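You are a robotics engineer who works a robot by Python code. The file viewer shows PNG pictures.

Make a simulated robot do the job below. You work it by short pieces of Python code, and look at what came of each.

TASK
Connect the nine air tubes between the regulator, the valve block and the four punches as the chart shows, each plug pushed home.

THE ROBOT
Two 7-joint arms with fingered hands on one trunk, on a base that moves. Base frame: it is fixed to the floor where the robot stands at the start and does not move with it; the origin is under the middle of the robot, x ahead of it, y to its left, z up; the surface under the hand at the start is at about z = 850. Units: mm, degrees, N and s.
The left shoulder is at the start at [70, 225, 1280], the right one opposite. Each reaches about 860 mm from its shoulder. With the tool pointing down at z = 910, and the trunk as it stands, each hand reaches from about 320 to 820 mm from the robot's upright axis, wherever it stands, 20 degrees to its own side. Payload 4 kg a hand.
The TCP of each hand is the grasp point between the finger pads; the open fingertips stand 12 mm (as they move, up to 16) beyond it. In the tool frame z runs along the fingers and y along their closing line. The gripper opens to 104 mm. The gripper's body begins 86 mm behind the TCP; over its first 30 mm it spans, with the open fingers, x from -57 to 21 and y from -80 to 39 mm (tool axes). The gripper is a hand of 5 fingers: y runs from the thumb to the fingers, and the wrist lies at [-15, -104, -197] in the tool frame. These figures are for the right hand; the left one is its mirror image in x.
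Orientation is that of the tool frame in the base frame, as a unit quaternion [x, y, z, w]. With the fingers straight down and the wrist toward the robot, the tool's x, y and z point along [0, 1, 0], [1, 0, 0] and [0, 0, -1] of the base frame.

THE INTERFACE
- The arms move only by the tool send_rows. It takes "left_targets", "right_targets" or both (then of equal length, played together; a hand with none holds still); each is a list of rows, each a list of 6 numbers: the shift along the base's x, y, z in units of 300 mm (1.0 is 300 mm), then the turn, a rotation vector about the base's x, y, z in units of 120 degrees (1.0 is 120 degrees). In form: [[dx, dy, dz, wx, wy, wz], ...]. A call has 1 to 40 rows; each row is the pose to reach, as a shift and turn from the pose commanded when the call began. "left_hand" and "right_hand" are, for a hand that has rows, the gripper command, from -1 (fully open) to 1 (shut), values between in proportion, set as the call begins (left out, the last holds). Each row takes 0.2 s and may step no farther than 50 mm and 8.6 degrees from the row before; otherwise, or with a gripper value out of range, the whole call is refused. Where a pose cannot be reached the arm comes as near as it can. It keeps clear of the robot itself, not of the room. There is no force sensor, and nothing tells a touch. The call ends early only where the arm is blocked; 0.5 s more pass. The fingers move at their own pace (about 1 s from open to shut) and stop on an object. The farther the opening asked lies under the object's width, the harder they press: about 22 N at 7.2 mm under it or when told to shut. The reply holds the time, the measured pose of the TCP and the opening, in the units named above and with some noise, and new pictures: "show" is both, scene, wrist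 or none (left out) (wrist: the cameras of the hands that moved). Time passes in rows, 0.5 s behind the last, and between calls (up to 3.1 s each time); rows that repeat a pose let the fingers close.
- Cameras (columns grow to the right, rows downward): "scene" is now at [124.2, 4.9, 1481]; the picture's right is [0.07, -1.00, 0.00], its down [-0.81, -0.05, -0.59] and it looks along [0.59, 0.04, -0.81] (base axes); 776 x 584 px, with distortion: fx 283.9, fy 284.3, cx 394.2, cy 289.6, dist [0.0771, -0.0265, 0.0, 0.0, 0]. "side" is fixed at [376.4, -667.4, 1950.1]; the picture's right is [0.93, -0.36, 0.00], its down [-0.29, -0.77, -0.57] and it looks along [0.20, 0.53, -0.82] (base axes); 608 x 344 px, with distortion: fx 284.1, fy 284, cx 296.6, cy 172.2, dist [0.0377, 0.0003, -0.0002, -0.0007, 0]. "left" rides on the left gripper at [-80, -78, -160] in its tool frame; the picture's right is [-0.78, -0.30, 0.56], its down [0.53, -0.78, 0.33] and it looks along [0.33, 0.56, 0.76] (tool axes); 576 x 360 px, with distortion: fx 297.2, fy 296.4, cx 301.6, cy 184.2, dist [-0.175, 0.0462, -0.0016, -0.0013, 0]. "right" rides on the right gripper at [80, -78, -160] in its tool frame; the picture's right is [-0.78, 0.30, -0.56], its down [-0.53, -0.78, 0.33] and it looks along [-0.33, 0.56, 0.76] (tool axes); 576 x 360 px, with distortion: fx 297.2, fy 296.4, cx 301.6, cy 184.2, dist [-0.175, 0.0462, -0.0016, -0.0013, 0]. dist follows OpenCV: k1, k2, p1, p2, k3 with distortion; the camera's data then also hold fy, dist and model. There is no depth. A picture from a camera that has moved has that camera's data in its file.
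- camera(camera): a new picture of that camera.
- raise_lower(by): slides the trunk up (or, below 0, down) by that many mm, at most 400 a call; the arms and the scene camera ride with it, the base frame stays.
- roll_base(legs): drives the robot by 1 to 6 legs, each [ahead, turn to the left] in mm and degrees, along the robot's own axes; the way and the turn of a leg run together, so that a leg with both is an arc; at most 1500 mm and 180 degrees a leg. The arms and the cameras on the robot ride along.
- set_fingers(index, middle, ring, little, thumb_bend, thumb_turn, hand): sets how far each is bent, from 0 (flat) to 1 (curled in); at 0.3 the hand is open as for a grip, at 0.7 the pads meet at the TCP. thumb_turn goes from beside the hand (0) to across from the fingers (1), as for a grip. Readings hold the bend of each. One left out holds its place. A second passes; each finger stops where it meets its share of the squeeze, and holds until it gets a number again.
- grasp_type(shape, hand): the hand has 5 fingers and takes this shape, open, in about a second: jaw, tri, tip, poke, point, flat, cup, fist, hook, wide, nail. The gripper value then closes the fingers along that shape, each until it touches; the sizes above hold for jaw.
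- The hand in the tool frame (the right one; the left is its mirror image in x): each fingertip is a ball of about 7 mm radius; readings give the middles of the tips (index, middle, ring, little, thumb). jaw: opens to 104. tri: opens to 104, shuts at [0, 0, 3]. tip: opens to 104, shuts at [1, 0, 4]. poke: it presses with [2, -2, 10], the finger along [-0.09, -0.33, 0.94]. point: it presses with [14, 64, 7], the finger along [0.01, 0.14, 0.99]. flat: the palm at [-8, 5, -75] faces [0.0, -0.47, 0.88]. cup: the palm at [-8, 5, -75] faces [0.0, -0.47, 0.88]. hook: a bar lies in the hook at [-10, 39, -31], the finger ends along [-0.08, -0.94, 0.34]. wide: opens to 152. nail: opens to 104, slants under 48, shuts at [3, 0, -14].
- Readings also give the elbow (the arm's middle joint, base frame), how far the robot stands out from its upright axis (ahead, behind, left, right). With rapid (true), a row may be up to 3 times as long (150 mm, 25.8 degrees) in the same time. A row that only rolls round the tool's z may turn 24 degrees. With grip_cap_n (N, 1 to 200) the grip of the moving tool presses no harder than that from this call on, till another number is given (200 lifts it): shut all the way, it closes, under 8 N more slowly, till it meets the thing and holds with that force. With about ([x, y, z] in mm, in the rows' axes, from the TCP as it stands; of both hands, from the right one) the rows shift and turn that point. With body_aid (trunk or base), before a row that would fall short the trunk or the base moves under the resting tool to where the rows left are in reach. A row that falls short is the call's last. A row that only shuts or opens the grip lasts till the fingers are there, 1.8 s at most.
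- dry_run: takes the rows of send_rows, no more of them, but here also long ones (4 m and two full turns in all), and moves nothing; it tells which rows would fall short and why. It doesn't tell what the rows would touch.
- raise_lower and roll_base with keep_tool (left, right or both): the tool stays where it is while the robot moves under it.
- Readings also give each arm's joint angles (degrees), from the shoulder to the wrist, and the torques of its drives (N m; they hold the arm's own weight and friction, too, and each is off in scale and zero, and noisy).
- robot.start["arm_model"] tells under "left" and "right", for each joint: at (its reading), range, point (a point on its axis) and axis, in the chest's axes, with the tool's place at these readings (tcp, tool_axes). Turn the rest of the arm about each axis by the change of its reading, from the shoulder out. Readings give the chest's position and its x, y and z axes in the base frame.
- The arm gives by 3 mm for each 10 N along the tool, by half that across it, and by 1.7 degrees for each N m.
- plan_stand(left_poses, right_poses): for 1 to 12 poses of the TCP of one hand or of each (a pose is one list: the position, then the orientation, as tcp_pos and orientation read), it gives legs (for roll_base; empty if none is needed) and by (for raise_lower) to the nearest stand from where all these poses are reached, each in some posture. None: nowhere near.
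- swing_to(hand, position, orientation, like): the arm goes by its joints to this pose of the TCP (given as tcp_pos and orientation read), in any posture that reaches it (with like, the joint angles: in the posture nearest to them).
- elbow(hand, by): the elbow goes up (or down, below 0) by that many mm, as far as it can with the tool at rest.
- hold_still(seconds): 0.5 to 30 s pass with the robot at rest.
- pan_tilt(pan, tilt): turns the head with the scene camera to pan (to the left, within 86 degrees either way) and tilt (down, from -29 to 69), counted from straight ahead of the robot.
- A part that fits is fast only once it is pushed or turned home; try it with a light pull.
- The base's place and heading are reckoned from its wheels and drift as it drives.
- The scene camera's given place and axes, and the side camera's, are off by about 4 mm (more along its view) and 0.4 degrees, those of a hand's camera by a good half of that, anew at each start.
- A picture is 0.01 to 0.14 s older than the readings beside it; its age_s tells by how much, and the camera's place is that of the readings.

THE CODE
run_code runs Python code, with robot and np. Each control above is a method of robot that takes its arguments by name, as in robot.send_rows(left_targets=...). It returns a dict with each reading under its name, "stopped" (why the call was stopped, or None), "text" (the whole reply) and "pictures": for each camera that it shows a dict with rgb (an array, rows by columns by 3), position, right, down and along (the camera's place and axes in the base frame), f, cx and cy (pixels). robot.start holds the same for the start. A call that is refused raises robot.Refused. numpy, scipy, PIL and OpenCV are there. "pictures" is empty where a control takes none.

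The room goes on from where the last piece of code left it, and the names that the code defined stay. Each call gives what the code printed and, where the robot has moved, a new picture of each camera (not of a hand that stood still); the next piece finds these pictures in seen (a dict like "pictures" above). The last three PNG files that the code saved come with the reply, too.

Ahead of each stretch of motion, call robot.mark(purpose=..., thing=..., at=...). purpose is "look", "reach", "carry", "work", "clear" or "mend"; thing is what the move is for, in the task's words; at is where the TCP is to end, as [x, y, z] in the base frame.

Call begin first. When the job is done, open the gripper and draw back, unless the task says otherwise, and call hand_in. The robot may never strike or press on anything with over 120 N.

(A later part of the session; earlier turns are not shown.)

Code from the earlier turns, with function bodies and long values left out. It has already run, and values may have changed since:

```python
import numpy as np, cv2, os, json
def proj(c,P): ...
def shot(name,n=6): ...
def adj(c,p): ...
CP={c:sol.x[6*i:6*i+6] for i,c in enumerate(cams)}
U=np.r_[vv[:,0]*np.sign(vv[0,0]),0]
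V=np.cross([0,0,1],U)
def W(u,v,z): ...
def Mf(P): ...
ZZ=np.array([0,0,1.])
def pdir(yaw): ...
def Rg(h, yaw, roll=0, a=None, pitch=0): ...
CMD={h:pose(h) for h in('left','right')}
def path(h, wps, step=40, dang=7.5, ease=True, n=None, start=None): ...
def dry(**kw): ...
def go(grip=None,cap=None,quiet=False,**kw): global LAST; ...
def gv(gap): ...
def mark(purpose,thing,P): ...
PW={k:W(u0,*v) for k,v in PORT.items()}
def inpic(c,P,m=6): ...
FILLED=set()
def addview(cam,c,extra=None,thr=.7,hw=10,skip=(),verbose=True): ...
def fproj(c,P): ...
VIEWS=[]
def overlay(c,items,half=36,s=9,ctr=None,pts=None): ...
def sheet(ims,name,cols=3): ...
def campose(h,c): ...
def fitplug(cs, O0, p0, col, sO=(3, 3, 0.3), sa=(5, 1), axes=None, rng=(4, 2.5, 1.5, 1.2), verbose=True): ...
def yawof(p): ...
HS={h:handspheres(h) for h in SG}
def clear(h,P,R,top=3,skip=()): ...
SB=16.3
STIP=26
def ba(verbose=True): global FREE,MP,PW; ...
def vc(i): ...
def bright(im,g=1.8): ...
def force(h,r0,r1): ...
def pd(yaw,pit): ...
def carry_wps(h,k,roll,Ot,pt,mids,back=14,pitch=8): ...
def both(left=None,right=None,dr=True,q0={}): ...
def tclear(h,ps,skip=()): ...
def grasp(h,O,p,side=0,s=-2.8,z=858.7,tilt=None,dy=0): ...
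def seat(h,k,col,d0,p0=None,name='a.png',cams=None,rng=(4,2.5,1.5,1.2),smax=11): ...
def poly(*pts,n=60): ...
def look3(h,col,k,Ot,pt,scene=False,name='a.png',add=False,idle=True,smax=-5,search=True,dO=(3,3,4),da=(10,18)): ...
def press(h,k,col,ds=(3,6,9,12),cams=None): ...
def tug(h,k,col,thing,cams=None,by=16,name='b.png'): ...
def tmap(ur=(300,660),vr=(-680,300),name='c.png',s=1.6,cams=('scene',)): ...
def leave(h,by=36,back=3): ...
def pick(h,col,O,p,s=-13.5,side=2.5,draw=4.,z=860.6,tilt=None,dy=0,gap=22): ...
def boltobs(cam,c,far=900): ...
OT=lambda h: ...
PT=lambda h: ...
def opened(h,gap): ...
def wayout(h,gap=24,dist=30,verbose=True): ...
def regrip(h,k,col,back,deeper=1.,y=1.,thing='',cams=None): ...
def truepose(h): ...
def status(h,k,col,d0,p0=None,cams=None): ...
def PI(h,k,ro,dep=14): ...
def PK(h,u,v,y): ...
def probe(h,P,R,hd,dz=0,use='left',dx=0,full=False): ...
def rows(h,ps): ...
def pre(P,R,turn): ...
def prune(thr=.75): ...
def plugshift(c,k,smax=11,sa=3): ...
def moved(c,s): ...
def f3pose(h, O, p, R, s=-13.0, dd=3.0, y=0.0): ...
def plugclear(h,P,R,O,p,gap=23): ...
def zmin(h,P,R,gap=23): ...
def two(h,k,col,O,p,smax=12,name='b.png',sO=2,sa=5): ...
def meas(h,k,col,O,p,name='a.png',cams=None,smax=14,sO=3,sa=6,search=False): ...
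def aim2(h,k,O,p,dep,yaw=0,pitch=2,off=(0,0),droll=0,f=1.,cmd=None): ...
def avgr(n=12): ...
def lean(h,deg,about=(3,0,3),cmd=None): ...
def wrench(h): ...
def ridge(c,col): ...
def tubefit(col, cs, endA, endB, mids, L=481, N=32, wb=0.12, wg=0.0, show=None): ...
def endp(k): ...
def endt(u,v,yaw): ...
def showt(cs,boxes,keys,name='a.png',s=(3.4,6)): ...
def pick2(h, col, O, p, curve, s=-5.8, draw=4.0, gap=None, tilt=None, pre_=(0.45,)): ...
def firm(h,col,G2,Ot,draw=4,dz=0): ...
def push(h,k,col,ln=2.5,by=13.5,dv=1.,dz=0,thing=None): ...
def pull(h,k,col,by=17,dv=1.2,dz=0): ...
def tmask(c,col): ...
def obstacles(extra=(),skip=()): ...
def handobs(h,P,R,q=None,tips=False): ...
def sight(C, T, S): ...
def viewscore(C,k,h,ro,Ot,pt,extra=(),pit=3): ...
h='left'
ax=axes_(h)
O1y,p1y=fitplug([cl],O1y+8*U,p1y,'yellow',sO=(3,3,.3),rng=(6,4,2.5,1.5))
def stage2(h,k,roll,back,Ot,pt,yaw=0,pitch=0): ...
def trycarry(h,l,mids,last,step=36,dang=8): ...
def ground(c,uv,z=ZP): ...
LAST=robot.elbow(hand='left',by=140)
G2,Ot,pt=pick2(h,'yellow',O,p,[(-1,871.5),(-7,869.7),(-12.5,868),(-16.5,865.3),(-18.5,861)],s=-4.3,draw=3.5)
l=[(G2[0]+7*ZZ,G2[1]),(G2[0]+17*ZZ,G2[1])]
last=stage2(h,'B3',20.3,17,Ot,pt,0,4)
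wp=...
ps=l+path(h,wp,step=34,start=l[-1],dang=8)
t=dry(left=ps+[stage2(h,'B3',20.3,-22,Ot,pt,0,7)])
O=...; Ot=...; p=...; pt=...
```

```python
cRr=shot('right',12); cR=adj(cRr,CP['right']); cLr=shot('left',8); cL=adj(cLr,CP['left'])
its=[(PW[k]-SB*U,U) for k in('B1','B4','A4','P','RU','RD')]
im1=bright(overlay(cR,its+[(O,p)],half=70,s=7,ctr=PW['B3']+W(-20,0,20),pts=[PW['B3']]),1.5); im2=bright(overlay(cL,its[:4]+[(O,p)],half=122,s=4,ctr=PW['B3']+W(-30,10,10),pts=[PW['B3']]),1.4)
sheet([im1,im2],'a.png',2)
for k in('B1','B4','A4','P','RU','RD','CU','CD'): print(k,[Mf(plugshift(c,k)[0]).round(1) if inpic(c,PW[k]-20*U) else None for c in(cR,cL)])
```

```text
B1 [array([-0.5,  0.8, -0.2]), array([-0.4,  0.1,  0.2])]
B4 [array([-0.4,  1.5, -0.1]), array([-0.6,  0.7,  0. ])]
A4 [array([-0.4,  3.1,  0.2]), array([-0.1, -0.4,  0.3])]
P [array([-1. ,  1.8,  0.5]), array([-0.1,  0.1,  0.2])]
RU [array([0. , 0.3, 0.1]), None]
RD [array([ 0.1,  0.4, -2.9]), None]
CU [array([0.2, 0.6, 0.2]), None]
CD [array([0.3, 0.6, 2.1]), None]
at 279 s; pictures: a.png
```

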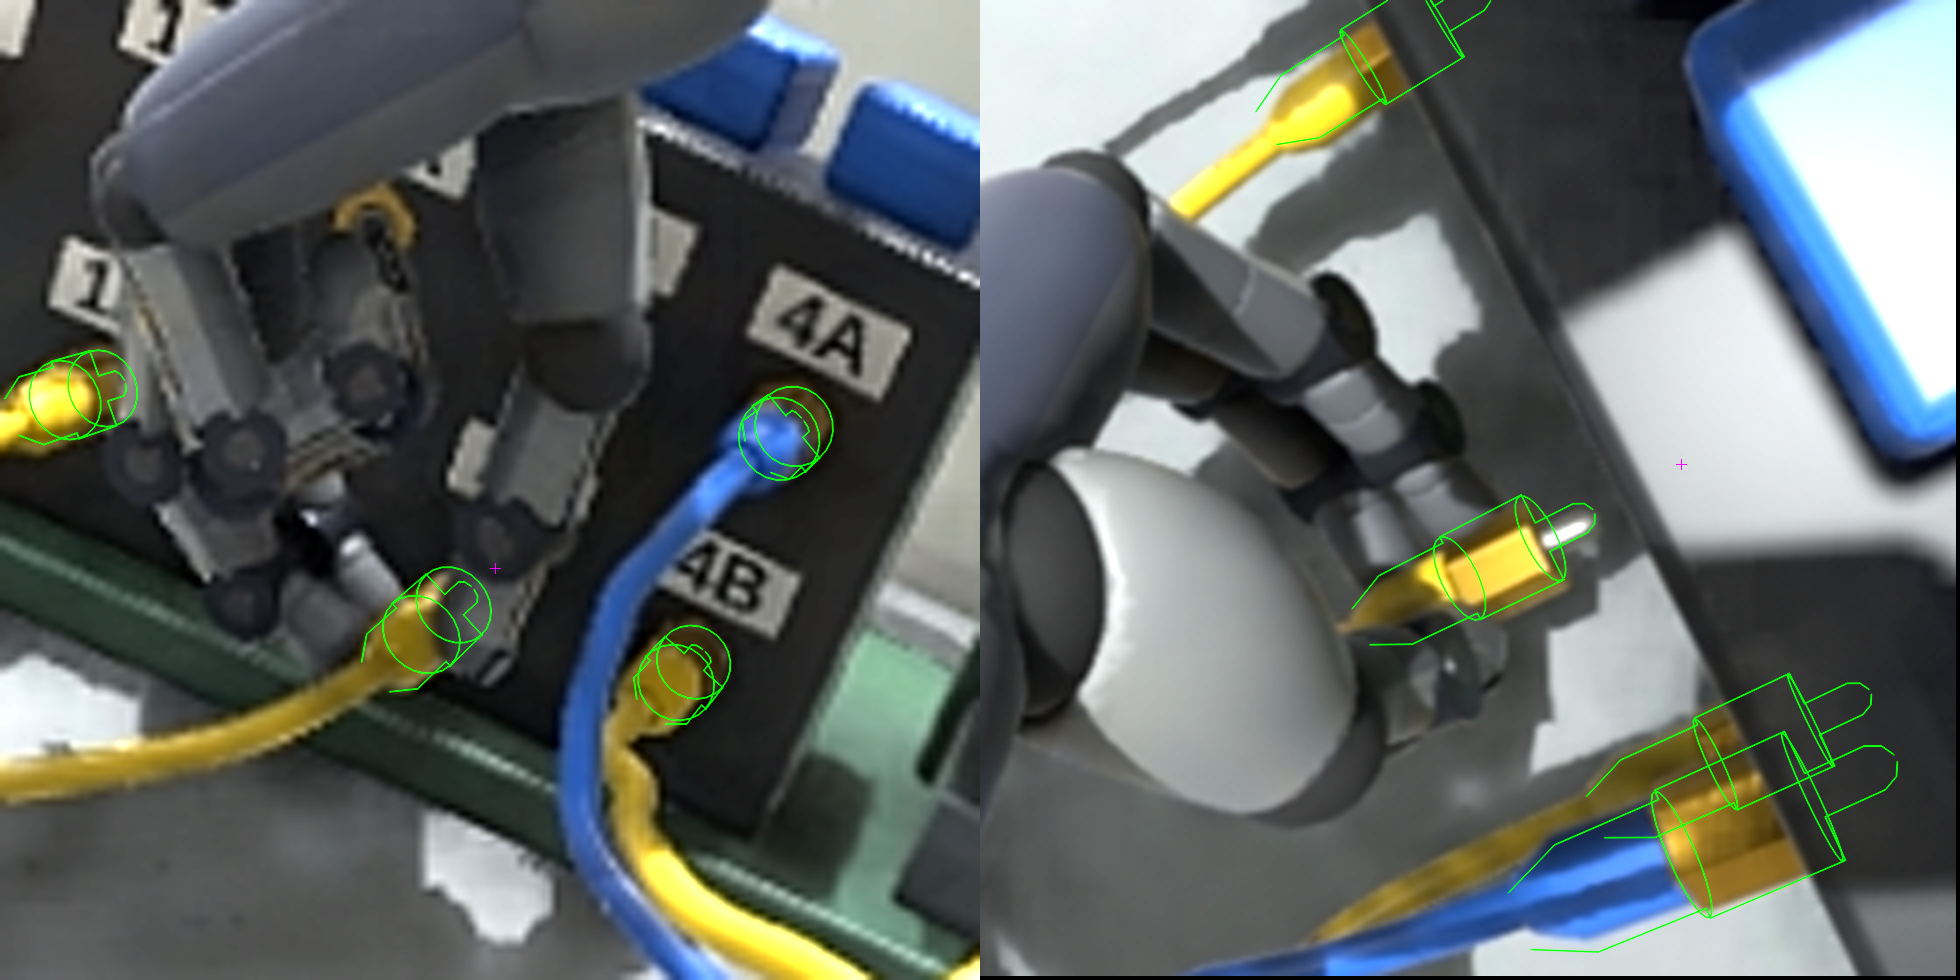

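```python
cR2=moved(cR,W(0,1.3,0)); P,R=campose(h,cLr); ims=[]; cand=[]
def circ(c,O,p,s,r,n=40):
    a=np.cross(p,ZZ); a/=np.linalg.norm(a); b=np.cross(a,p); t=np.linspace(0,2*np.pi,n); return fproj(c,O+s*p+r*(np.cos(t)[:,None]*a+np.sin(t)[:,None]*b))
def rings(c,O,p,half=16,s=19,g=1.7,ctr=None):
    ctr=O-6*p if ctr is None else ctr; im=np.ascontiguousarray(bright(overlay(c,[],half=half,s=s,ctr=ctr),g)); uv=proj(c,ctr)[0]; x0=int(uv[0])-half; y0=int(uv[1])-half
    for ss,r,colr in((16.3,7.3,(0,255,255)),(0,7.3,(0,255,255)),(-13.5,6.55,(0,255,0)),(-21,3.2,(255,0,255))):
        q=((circ(c,O,p,ss,r)-[x0,y0]+.5)*s-.5)*16; cv2.polylines(im,[q.astype(np.int32)],False,colr,1,cv2.LINE_AA,4)
    return im
for dd,da in((3,-3),(1,-3),(-.5,-3),(1,-8)):
    p0=R@(np.array([1,-.05,np.tan(np.radians(da))])@ax); p0/=np.linalg.norm(p0)
    Oq,pq=fitplug([cL],P+R@(np.array([3+(3-dd)*.48,1.2-(3-dd)*.5,dd])@ax),p0,'yellow',sO=(2,2,.1),sa=(5,.2),axes=ax@R.T,verbose=False); cand.append((Oq,pq))
    print(dd,da,'in hand',ax@R.T@(Oq-P),np.degrees(ax@R.T@pq)[1:].round(1),'tip',Mf(Oq+pq*STIP-PW['B3']),'yaw %.1f pitch %.1f'%(yawof(pq),np.degrees(np.arcsin(pq[2])))); ims.append(rings(cR2,Oq,pq,ctr=O-6*p))
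ims+= [rings(cR2,PW['B4']-SB*U,U),rings(cR2,PW['B1']-SB*U,U)]
sheet(ims,'a.png',3)
```

```text
3 -3 in hand [3.56 0.52 3.01] [-4.6 -3. ] tip [-15.61  -1.71  -0.94] yaw -1.7 pitch 6.2
1 -3 in hand [ 4.28 -0.41  1.01] [-4.6 -3. ] tip [-14.95  -1.87   1.28] yaw -1.7 pitch 6.2
-0.5 -3 in hand [ 4.92 -1.11 -0.49] [-4.7 -3. ] tip [-14.37  -2.     2.96] yaw -1.8 pitch 6.2
1 -8 in hand [ 4.98 -0.4   1.01] [-7.1 -7.9] tip [-14.66  -2.11   3.78] yaw -2.4 pitch 11.7
at 279 s; pictures: a.png
```

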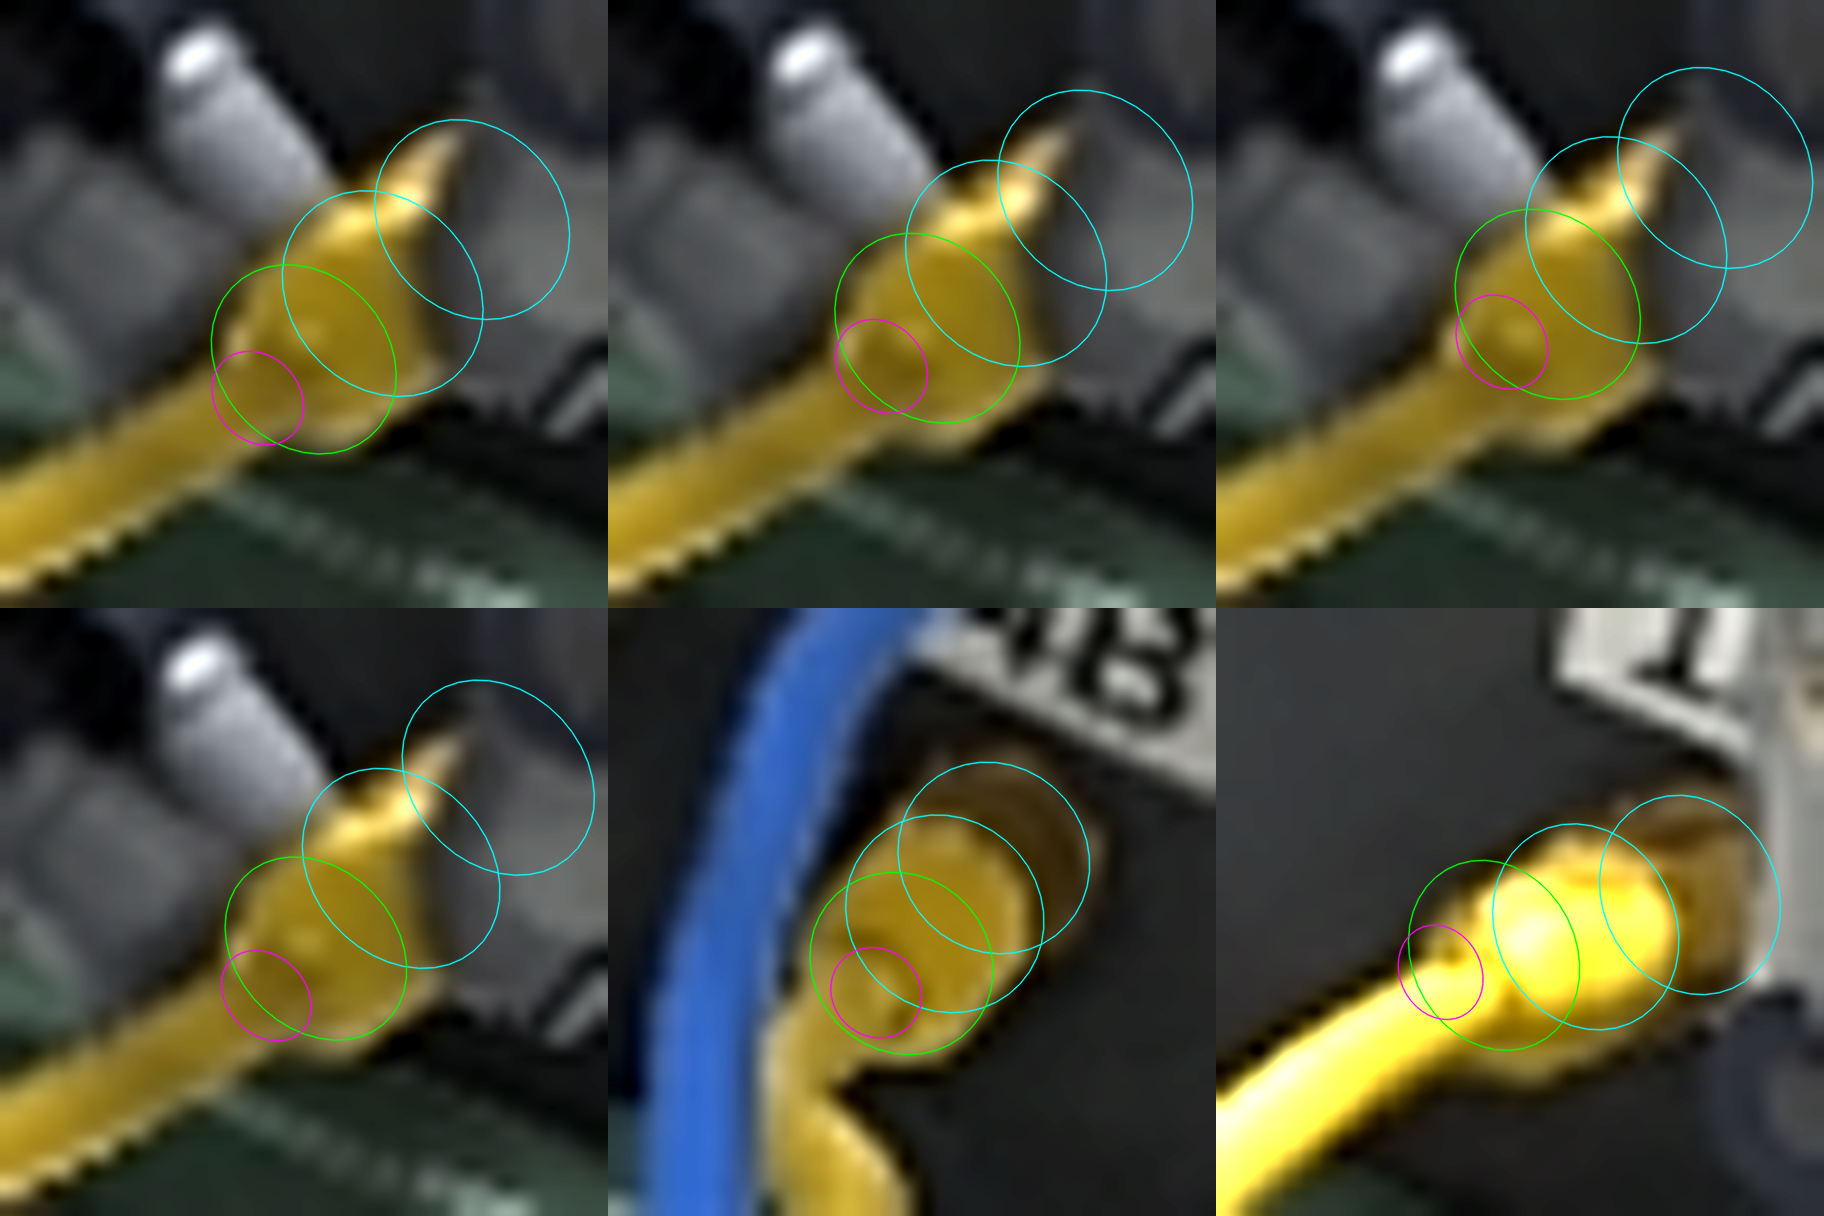

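```python
p0=R@(np.array([1,-.06,np.tan(np.radians(-2.3))])@ax); p0/=np.linalg.norm(p0)
O,p=fitplug([cL],P+R@(np.array([3.7,.2,2.4])@ax),p0,'yellow',sO=(2,2,.1),sa=(5,.2),axes=ax@R.T); print(Mf(O+p*STIP-PW['B3']))
pit=np.degrees(np.arcsin(p[2])); ps=[aim2(h,'B3',O,p,d,-1,pit,(y,z)) for d,y,z in((-9,0,0),(-4,0,0),(0,0,0),(3,-.2,.4),(6,-.5,1.2),(8.5,-.7,2))]
b=lean(h,3,(9,0,4),cmd=ps[-1]); print(clear(h,b[0]+4.5*U,b[1],top=4)); r0=LAST
def behind(h,k,O,p,sh=(0,1.3,0),name='b.png'):
    o='left' if h=='right' else 'right'; cO=adj(shot(h,6),CP[h]); cI=moved(adj(shot(o,10),CP[o]),W(*sh))
    sheet([rings(cI,O,p),np.ascontiguousarray(bright(overlay(cO,[(O,p)],half=50,s=6,pts=[PW[k]]),1.6)),bright(overlay(cO,[],half=50,s=6,ctr=O),1.6)],name,3); return cO,cI
mark('work','yellow tube: 3B',ps[-1][0]); go(left=ps); wrench(h); print(force(h,r0,LAST),LAST['left_fingertips'],Mf(truepose(h)[0]-CMD[h][0]))
cO,cI=behind(h,'B3',PW['B3']+pd(0,2)*(3.5-STIP),pd(0,2))
```

```text
plug [ 627.44 -151.98  895.75] yaw -1.6 pitch 5.4 x [ 0.01  0.03  0.01 -0.85  0.03 -0.  ] sd [0.16 0.13 0.1  0.67 0.2 ] n [28] cost 33.2
[-15.45  -1.73  -0.62]
[(2.5, 'block', 24), (7.6, 'plugA4', 32), (13.3, 'plugB4', 30), (13.5, 'reg', 2)]
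left: uvz [ 643.29 -150.32  901.2 ] err [-4.37  0.18 -0.45] rot [ 0.26  0.24 -0.2 ] gap 10.4 q [50, -1, -64, 56, 31, -98, 159] chest z 1359.1
dt [ 5.44 -0.5   0.88 -0.37 -1.07  1.35  0.05] per N at tcp [ 0.45  0.31  0.11 -0.09 -0.19  0.1   0.03] ratio [12. -2.  8.  4.  6. 13.  2.] F [ 16. -11.  -2.] M [2.  1.6 0.3]
[ 8.64 -3.86  1.36] [[-9.1, 10.8, 3.0], [9.8, 10.5, 3.1], [25.4, -4.0, -66.3], [37.2, -6.0, -70.3], [1.4, -10.8, 1.8]] [-3.92 -0.65 -1.49]
at 280 s; pictures: scene, left, side, b.png
```

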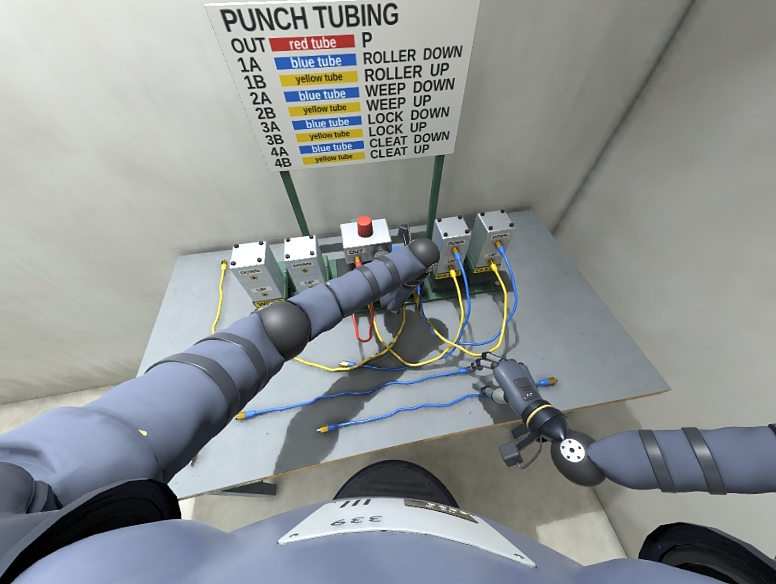

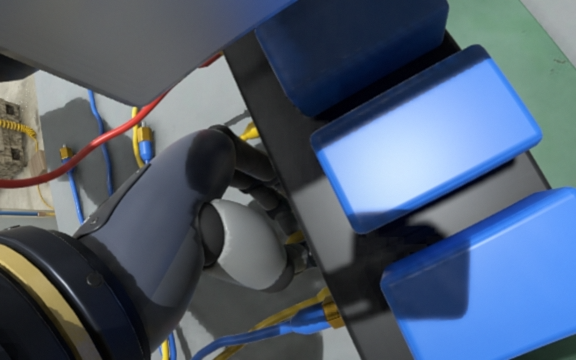

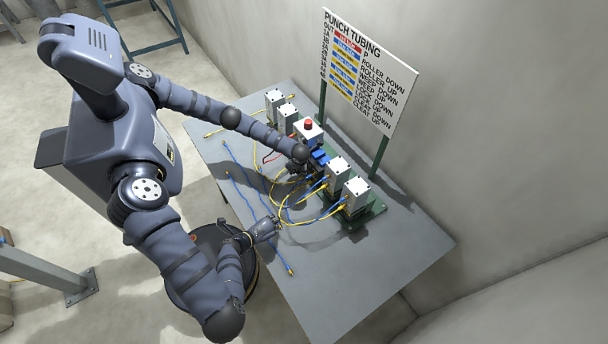

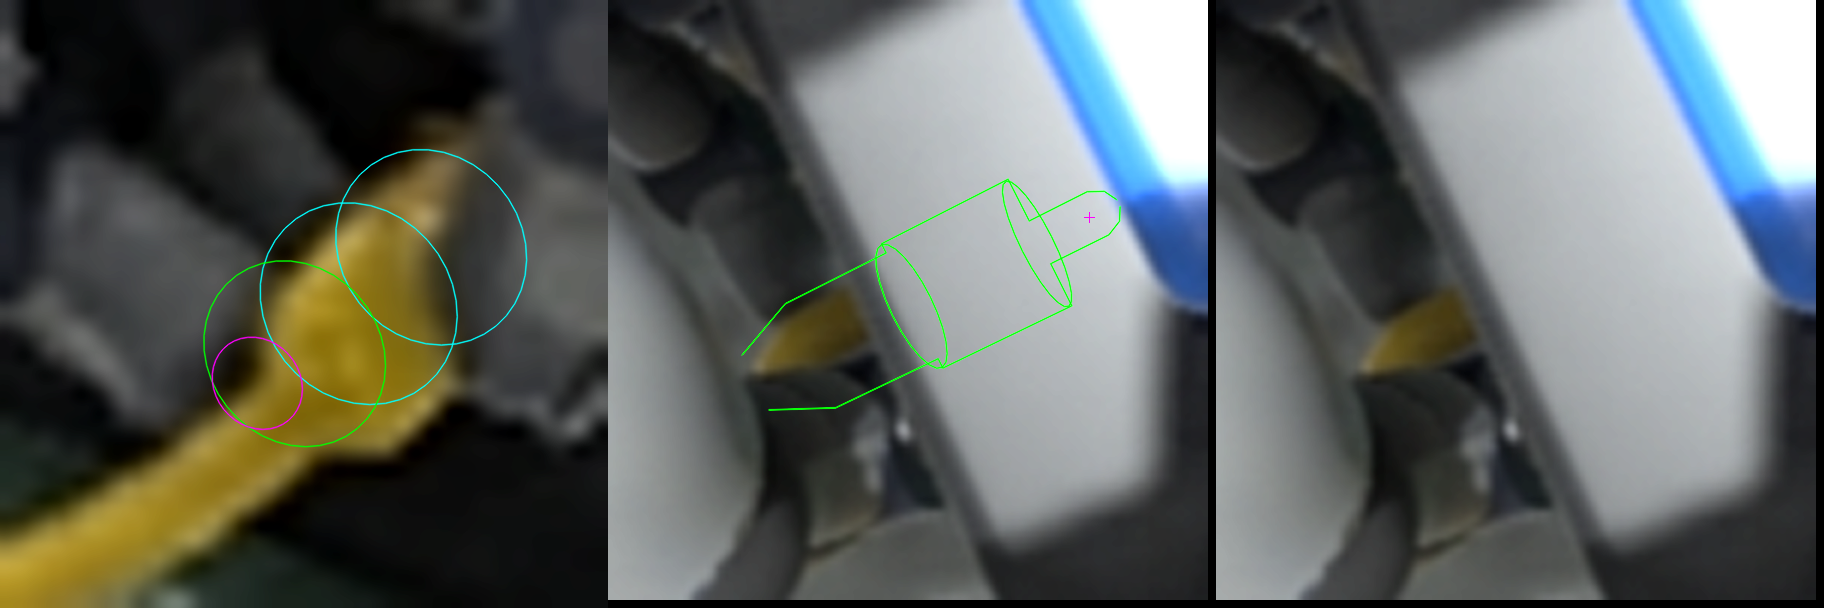

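```python
a=lean(h,1.5,(9,0,4)); b=lean(h,3,(9,0,4)); D=W(13.5,1.8,.3); ps=[(a[0]+.2*D+.6*V,a[1])]+[(b[0]+f*D+(1-f)*.8*V,b[1]) for f in(.45,.73,1)]
print(dry(left=ps)[:60]); mark('work','yellow tube: 3B',ps[-1][0]); go(left=ps); wrench(h); Pt,Rt,n=truepose(h); print(force(h,r0,LAST),LAST['left_fingertips'],Mf(Pt-CMD[h][0]),Mf(Pt),clear(h,Pt,Rt))
cO,cI=behind(h,'B3',PW['B3']-SB*U,U); sheet([rings(cI,PW[k]-SB*U,U) for k in('B3','B4')],'a.png',2)
```

```text
every row is in reach
left fingertips at the last pose, as n
left: uvz [ 652.23 -149.78  902.3 ] err [-8.76 -0.91  0.8 ] rot [ 0.26  0.72 -0.45] gap 10.4 q [51, -1, -65, 55, 29, -97, 160] chest z 1359.9
dt [ 7.85  2.96  2.32 -0.94 -2.33  1.97  0.37] per N at tcp [ 0.45  0.31  0.11 -0.08 -0.19  0.1   0.03] ratio [18. 10. 21. 11. 12. 19. 12.] F [19. -5. -0.] M [0.6 1.2 0.3]
[15.43 -2.27  1.13] [[-6.8, 12.2, 2.7], [9.8, 10.5, 3.1], [25.4, -4.0, -66.3], [37.2, -6.0, -70.3], [3.8, -9.8, 3.2]] [-8.67 -1.08  0.59] [ 652.31 -149.95  902.09] [(2.1, 'block', 24), (8.3, 'plugA4', 32), (13.9, 'reg', 2)]
at 282 s; pictures: scene, left, side, b.png, a.png
```

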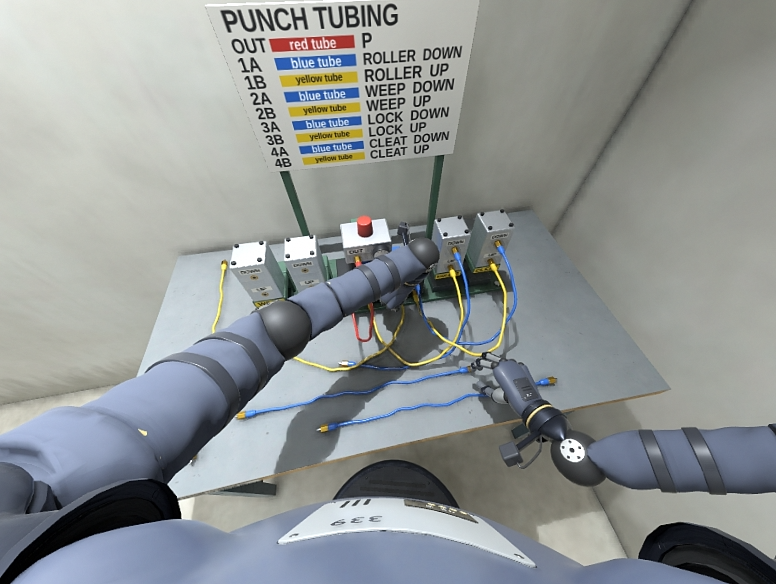

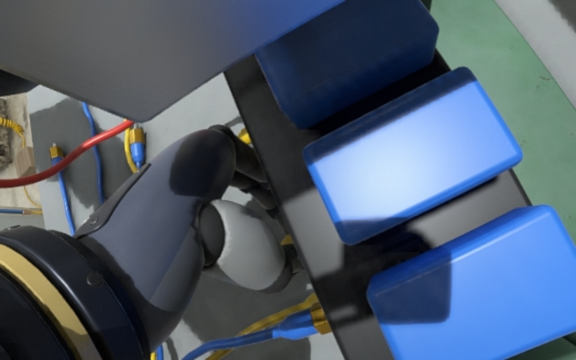

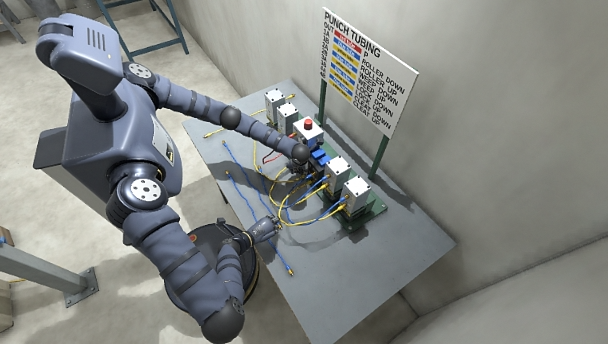

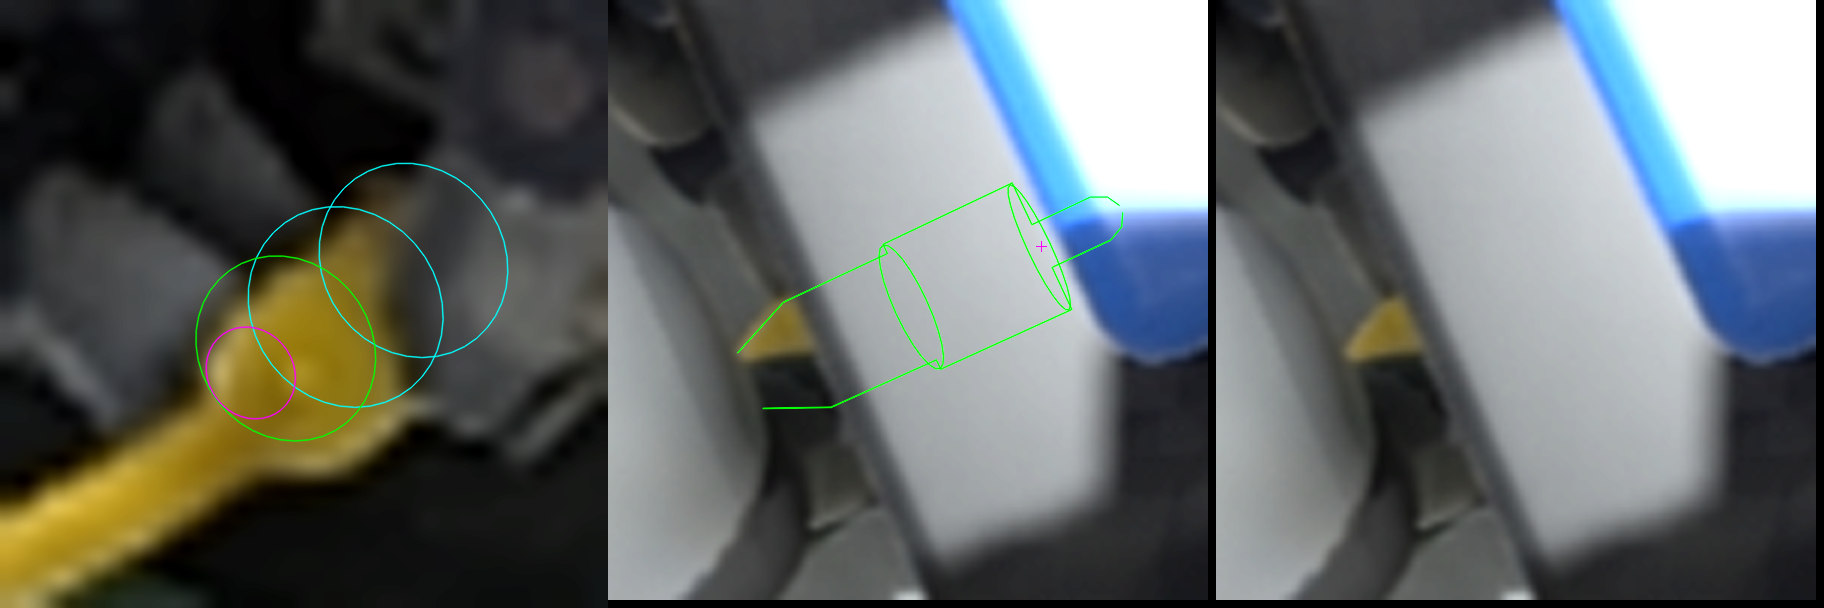

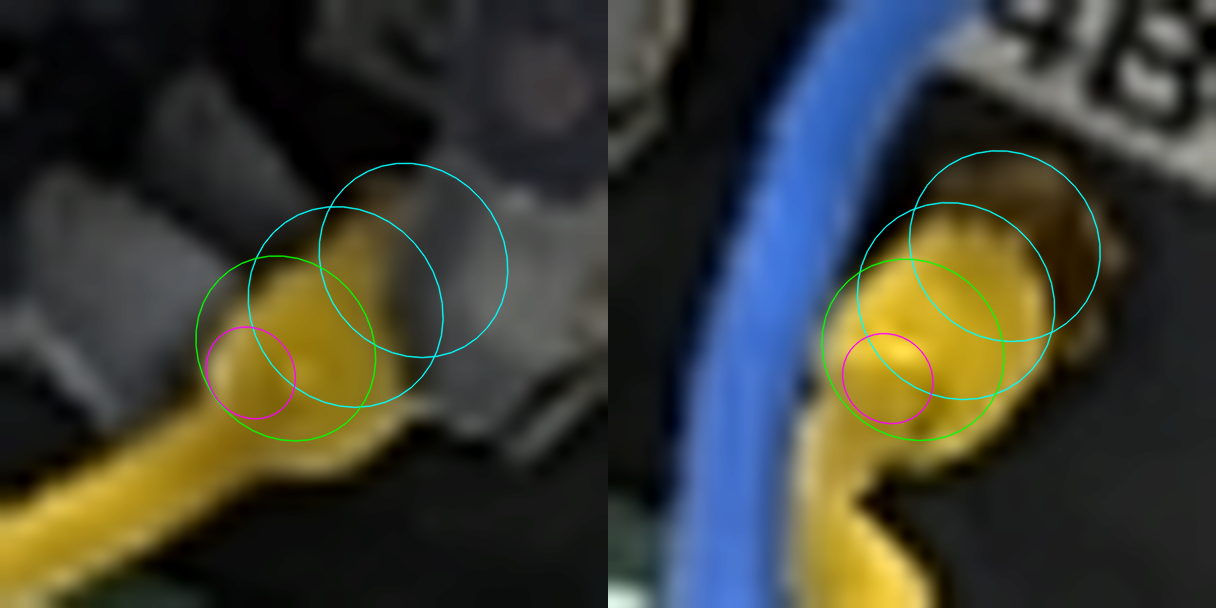

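```python
P0,R0=CMD[h]; P1=P0+W(-16.5,-.8,0); mark('work','yellow tube: 3B',P1); go(left=[(P0+(P1-P0)*f,R0) for f in(.5,1)]); wrench(h); Pt,Rt,n=truepose(h); print(force(h,r0,LAST),LAST['left_fingertips'],Mf(Pt-CMD[h][0]),Mf(Pt))
cO,cI=behind(h,'B3',PW['B3']-SB*U,U)
```

```text
left: uvz [ 645.97 -149.8   903.  ] err [ 1.49 -0.13  1.5 ] rot [ 0.08 -0.08 -0.43] gap 10.3 q [49, -1, -65, 58, 28, -99, 162] chest z 1358.8
dt [-1.76 -1.97 -0.34 -0.46  0.82 -0.34 -0.22] per N at tcp [ 0.45  0.3   0.12 -0.09 -0.19  0.1   0.03] ratio [-4. -6. -3.  5. -4. -3. -7.] F [ 1. -6. -3.] M [1.3 1.1 0.5]
[-3.03 -1.27 -1.41] [[-6.7, 11.1, 3.0], [9.3, 10.3, 3.2], [25.4, -4.0, -66.3], [37.2, -6.0, -70.3], [-2.2, -11.0, 1.6]] [ 2.06 -1.55  0.22] [ 646.54 -151.22  901.72]
at 282 s; pictures: scene, left, side, b.png
```

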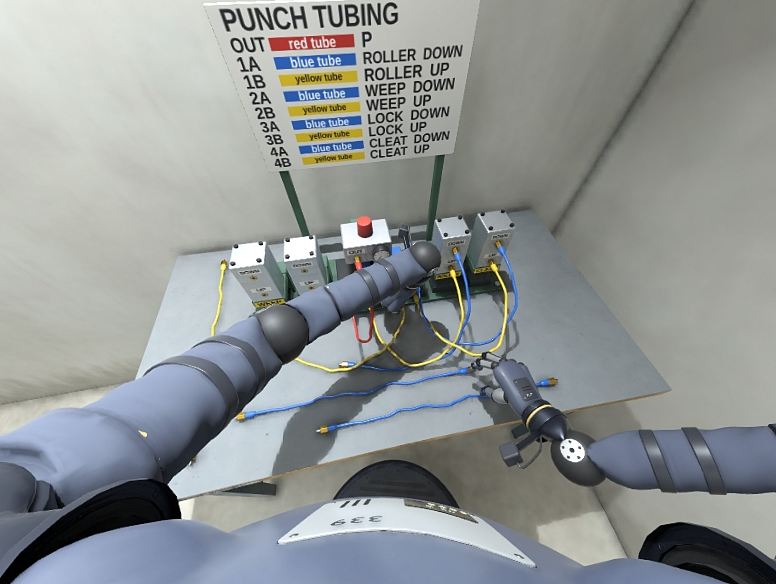

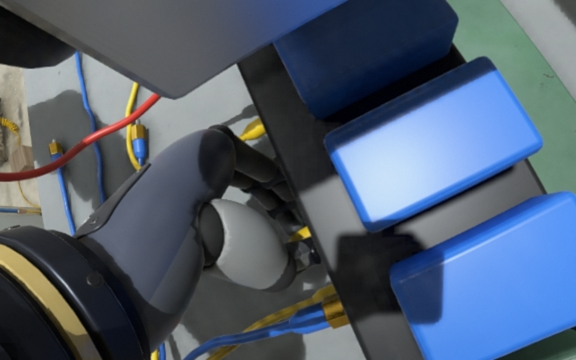

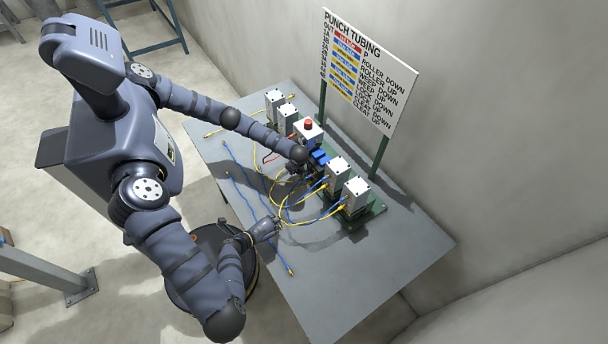

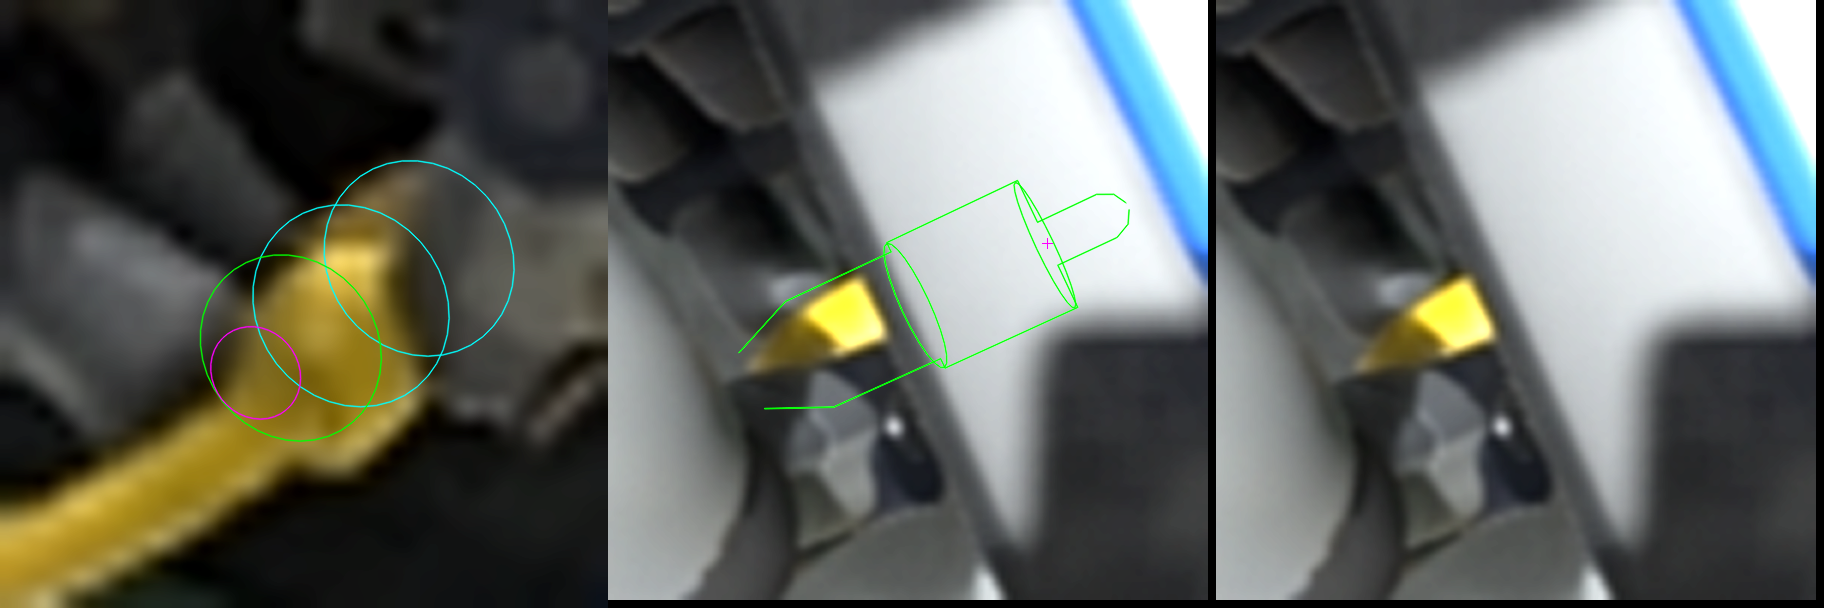

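```python
FILLED.add('B3'); l0,w0=wayout(h,22); print(Mf(w0[0]))
p1y=pdir(-178.4); G=grasp(h,O1y,p1y,side=1.5,s=-4.5,z=860.8); H=(G[0]+26*ZZ,G[1])
mids=[w0,(W(580,-142,940),Rg(h,-6,20,pitch=4)),(W(505,-145,950),Rg(h,-24,15,pitch=4)),(W(428,-72,950),Rg(h,-62,9)),(W(425,70,950),Rg(h,-102,4)),(W(412,240,935),Rg(h,-152,1)),(W(396,335,902),Rg(h,-176,-1)),H]
ps=l0*2+path(h,mids,step=46,start=l0[-1],dang=8.2)
keep=HS[h]; HS[h]=opened(h,22); print(len(ps),[clear(h,*q,top=1)[0][:2] for q in ps[:9]],{k:v for k,v in tclear(h,ps[2:]).items() if v[0]<40}); HS[h]=keep
OtL=np.array([5.5,0,3.3])@ax; ptL=np.array([1,-.08,-.04])@ax; ptL/=np.linalg.norm(ptL)
for ro in(-2,0,2,4,6): a=stage2(h,'B2',ro,-12.5,OtL,ptL,0,8); print(ro,clear(h,*a,top=4),tclear(h,[a])['red'])
lastB2=stage2(h,'B2',2,17,OtL,ptL,0,4)
pc=path(h,carry_wps(h,'B2',0,OtL,ptL,[(398,315,905,-166,0,0),(430,200,920,-132,2,0),(425,50,925,-98,4,2),(428,-75,934,-60,6,3),(505,-130,932,-24,4,5),(590,-111,910,-3,2,5)],0,0)[:-1]+[lastB2],step=40,start=G,dang=8)
print(len(pc),{k:v for k,v in tclear(h,pc).items() if v[0]<40},[clear(h,*q,top=1)[0][:2] for q in pc[-4:]])
print(dry(left=ps[:40])[:200].split('\n')[0]); print(dry(left=ps[1::2]+[G]+pc[1::2]+[pc[-1],stage2(h,'B2',2,-22,OtL,ptL,0,8)])[:300].split('\n')[0])
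```

```text
way out: clear 2.5 tubes 11 ang -15 roll -8 back 4
[ 637.43 -146.91  931.22]
27 [(1.7, 'plugB3'), (1.7, 'plugB3'), (4.5, 'plugA4'), (12.2, 'plugA4'), (46.7, 'reg'), (79.8, 'plugB3'), (108.5, 'plugB3'), (127.5, 'plugOUT'), (139.4, 'plugOUT')] {'red': (21, 3), 'y4': (30, 0), 'ba': (13, 0)}
-2 [(3.0, 'plugB3', 31), (5.6, 'block', 24), (6.5, 'plugB1', 23), (24.4, 'plate', 30)] (13, 0)
0 [(4.2, 'plugB3', 31), (5.5, 'block', 24), (5.8, 'plugB1', 23), (24.9, 'plate', 30)] (12, 0)
2 [(5.1, 'plugB1', 23), (5.4, 'plugB3', 31), (5.5, 'block', 24), (23.1, 'gauge', 10)] (10, 0)
4 [(4.5, 'plugB1', 23), (5.4, 'block', 24), (6.6, 'plugB3', 31), (19.2, 'gauge', 10)] (9, 0)
6 [(4.0, 'plugB1', 23), (5.3, 'block', 24), (7.9, 'plugB3', 31), (15.5, 'reg', 2)] (8, 0)
25 {'red': (10, 24), 'y3': (15, 24), 'ba': (37, 23)} [(73.0, 'R'), (47.1, 'gauge'), (17.2, 'plugB1'), (6.7, 'plugB1')]
every row is in reach
left hand would fall short: row 18, 19, 20, 21, 22, 23, 24, 25, 26, 27, 28 (row 18: joint 1 at its end (1 is at the shoulder); short by 31.0 mm and 8.0 degrees; another posture of the arm reaches the last pose; with body_aid the robot looks for a place from which the rows are in reach)
at 282 s; pictures: scene, side
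```

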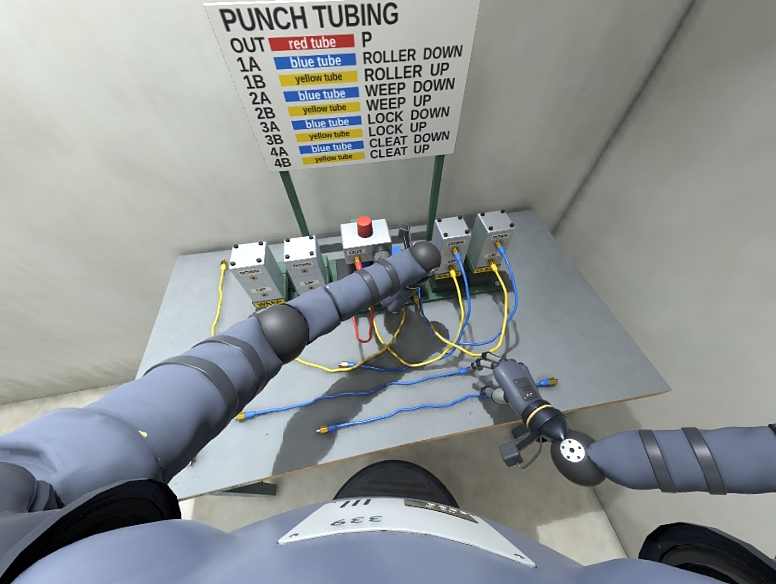

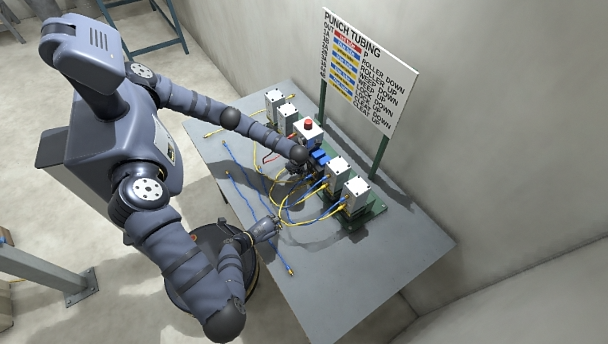

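```python
mark('clear','yellow tube: 3B',ps[5][0]); go(left=ps[:6],grip=gv(22))
d_,O_,p_=seat(None,'B3','yellow',9.7,cams=['left'],name='c.png') if False else (0,0,0)
i=addview('left',shot('left',6),hw=6,verbose=True,skip=('B3',)); ba(False); cO=vc(i); VIEWS.pop(i)
for k in('B3','B4','B1','A4'): print(k,Mf(plugshift(cO,k)[0]).round(1) if inpic(cO,PW[k]-20*U) else None)
sheet([bright(overlay(cO,[(PW[k]-SB*U,U)],half=45,s=6),1.5) for k in('B3','B4','B1')],'c.png',3)
cS=tmap((300,760),(-200,420),'b.png',2.2)
```

```text
left: uvz [ 536.5  -146.04  944.4 ] err [-3.11 -1.45 -1.99] rot [-0.1   0.15  0.1 ] gap 23.8 q [48, 8, -75, 90, 34, -112, 164] chest z 1358.6
left 4 {'A1': [0.1, -0.1], 'A2': [0.5, 0.1], 'B2': [0.2, 0.3], 'A3': [0.5, -0.1]}
B3 [-0.8 -0.6 -0.3]
B4 [1.5 2.6 0.3]
B1 [-0.2 -0.1 -0.1]
A4 [-0.4 -0.1 -0.2]
at 285 s; pictures: scene, left, side, c.png, b.png
```

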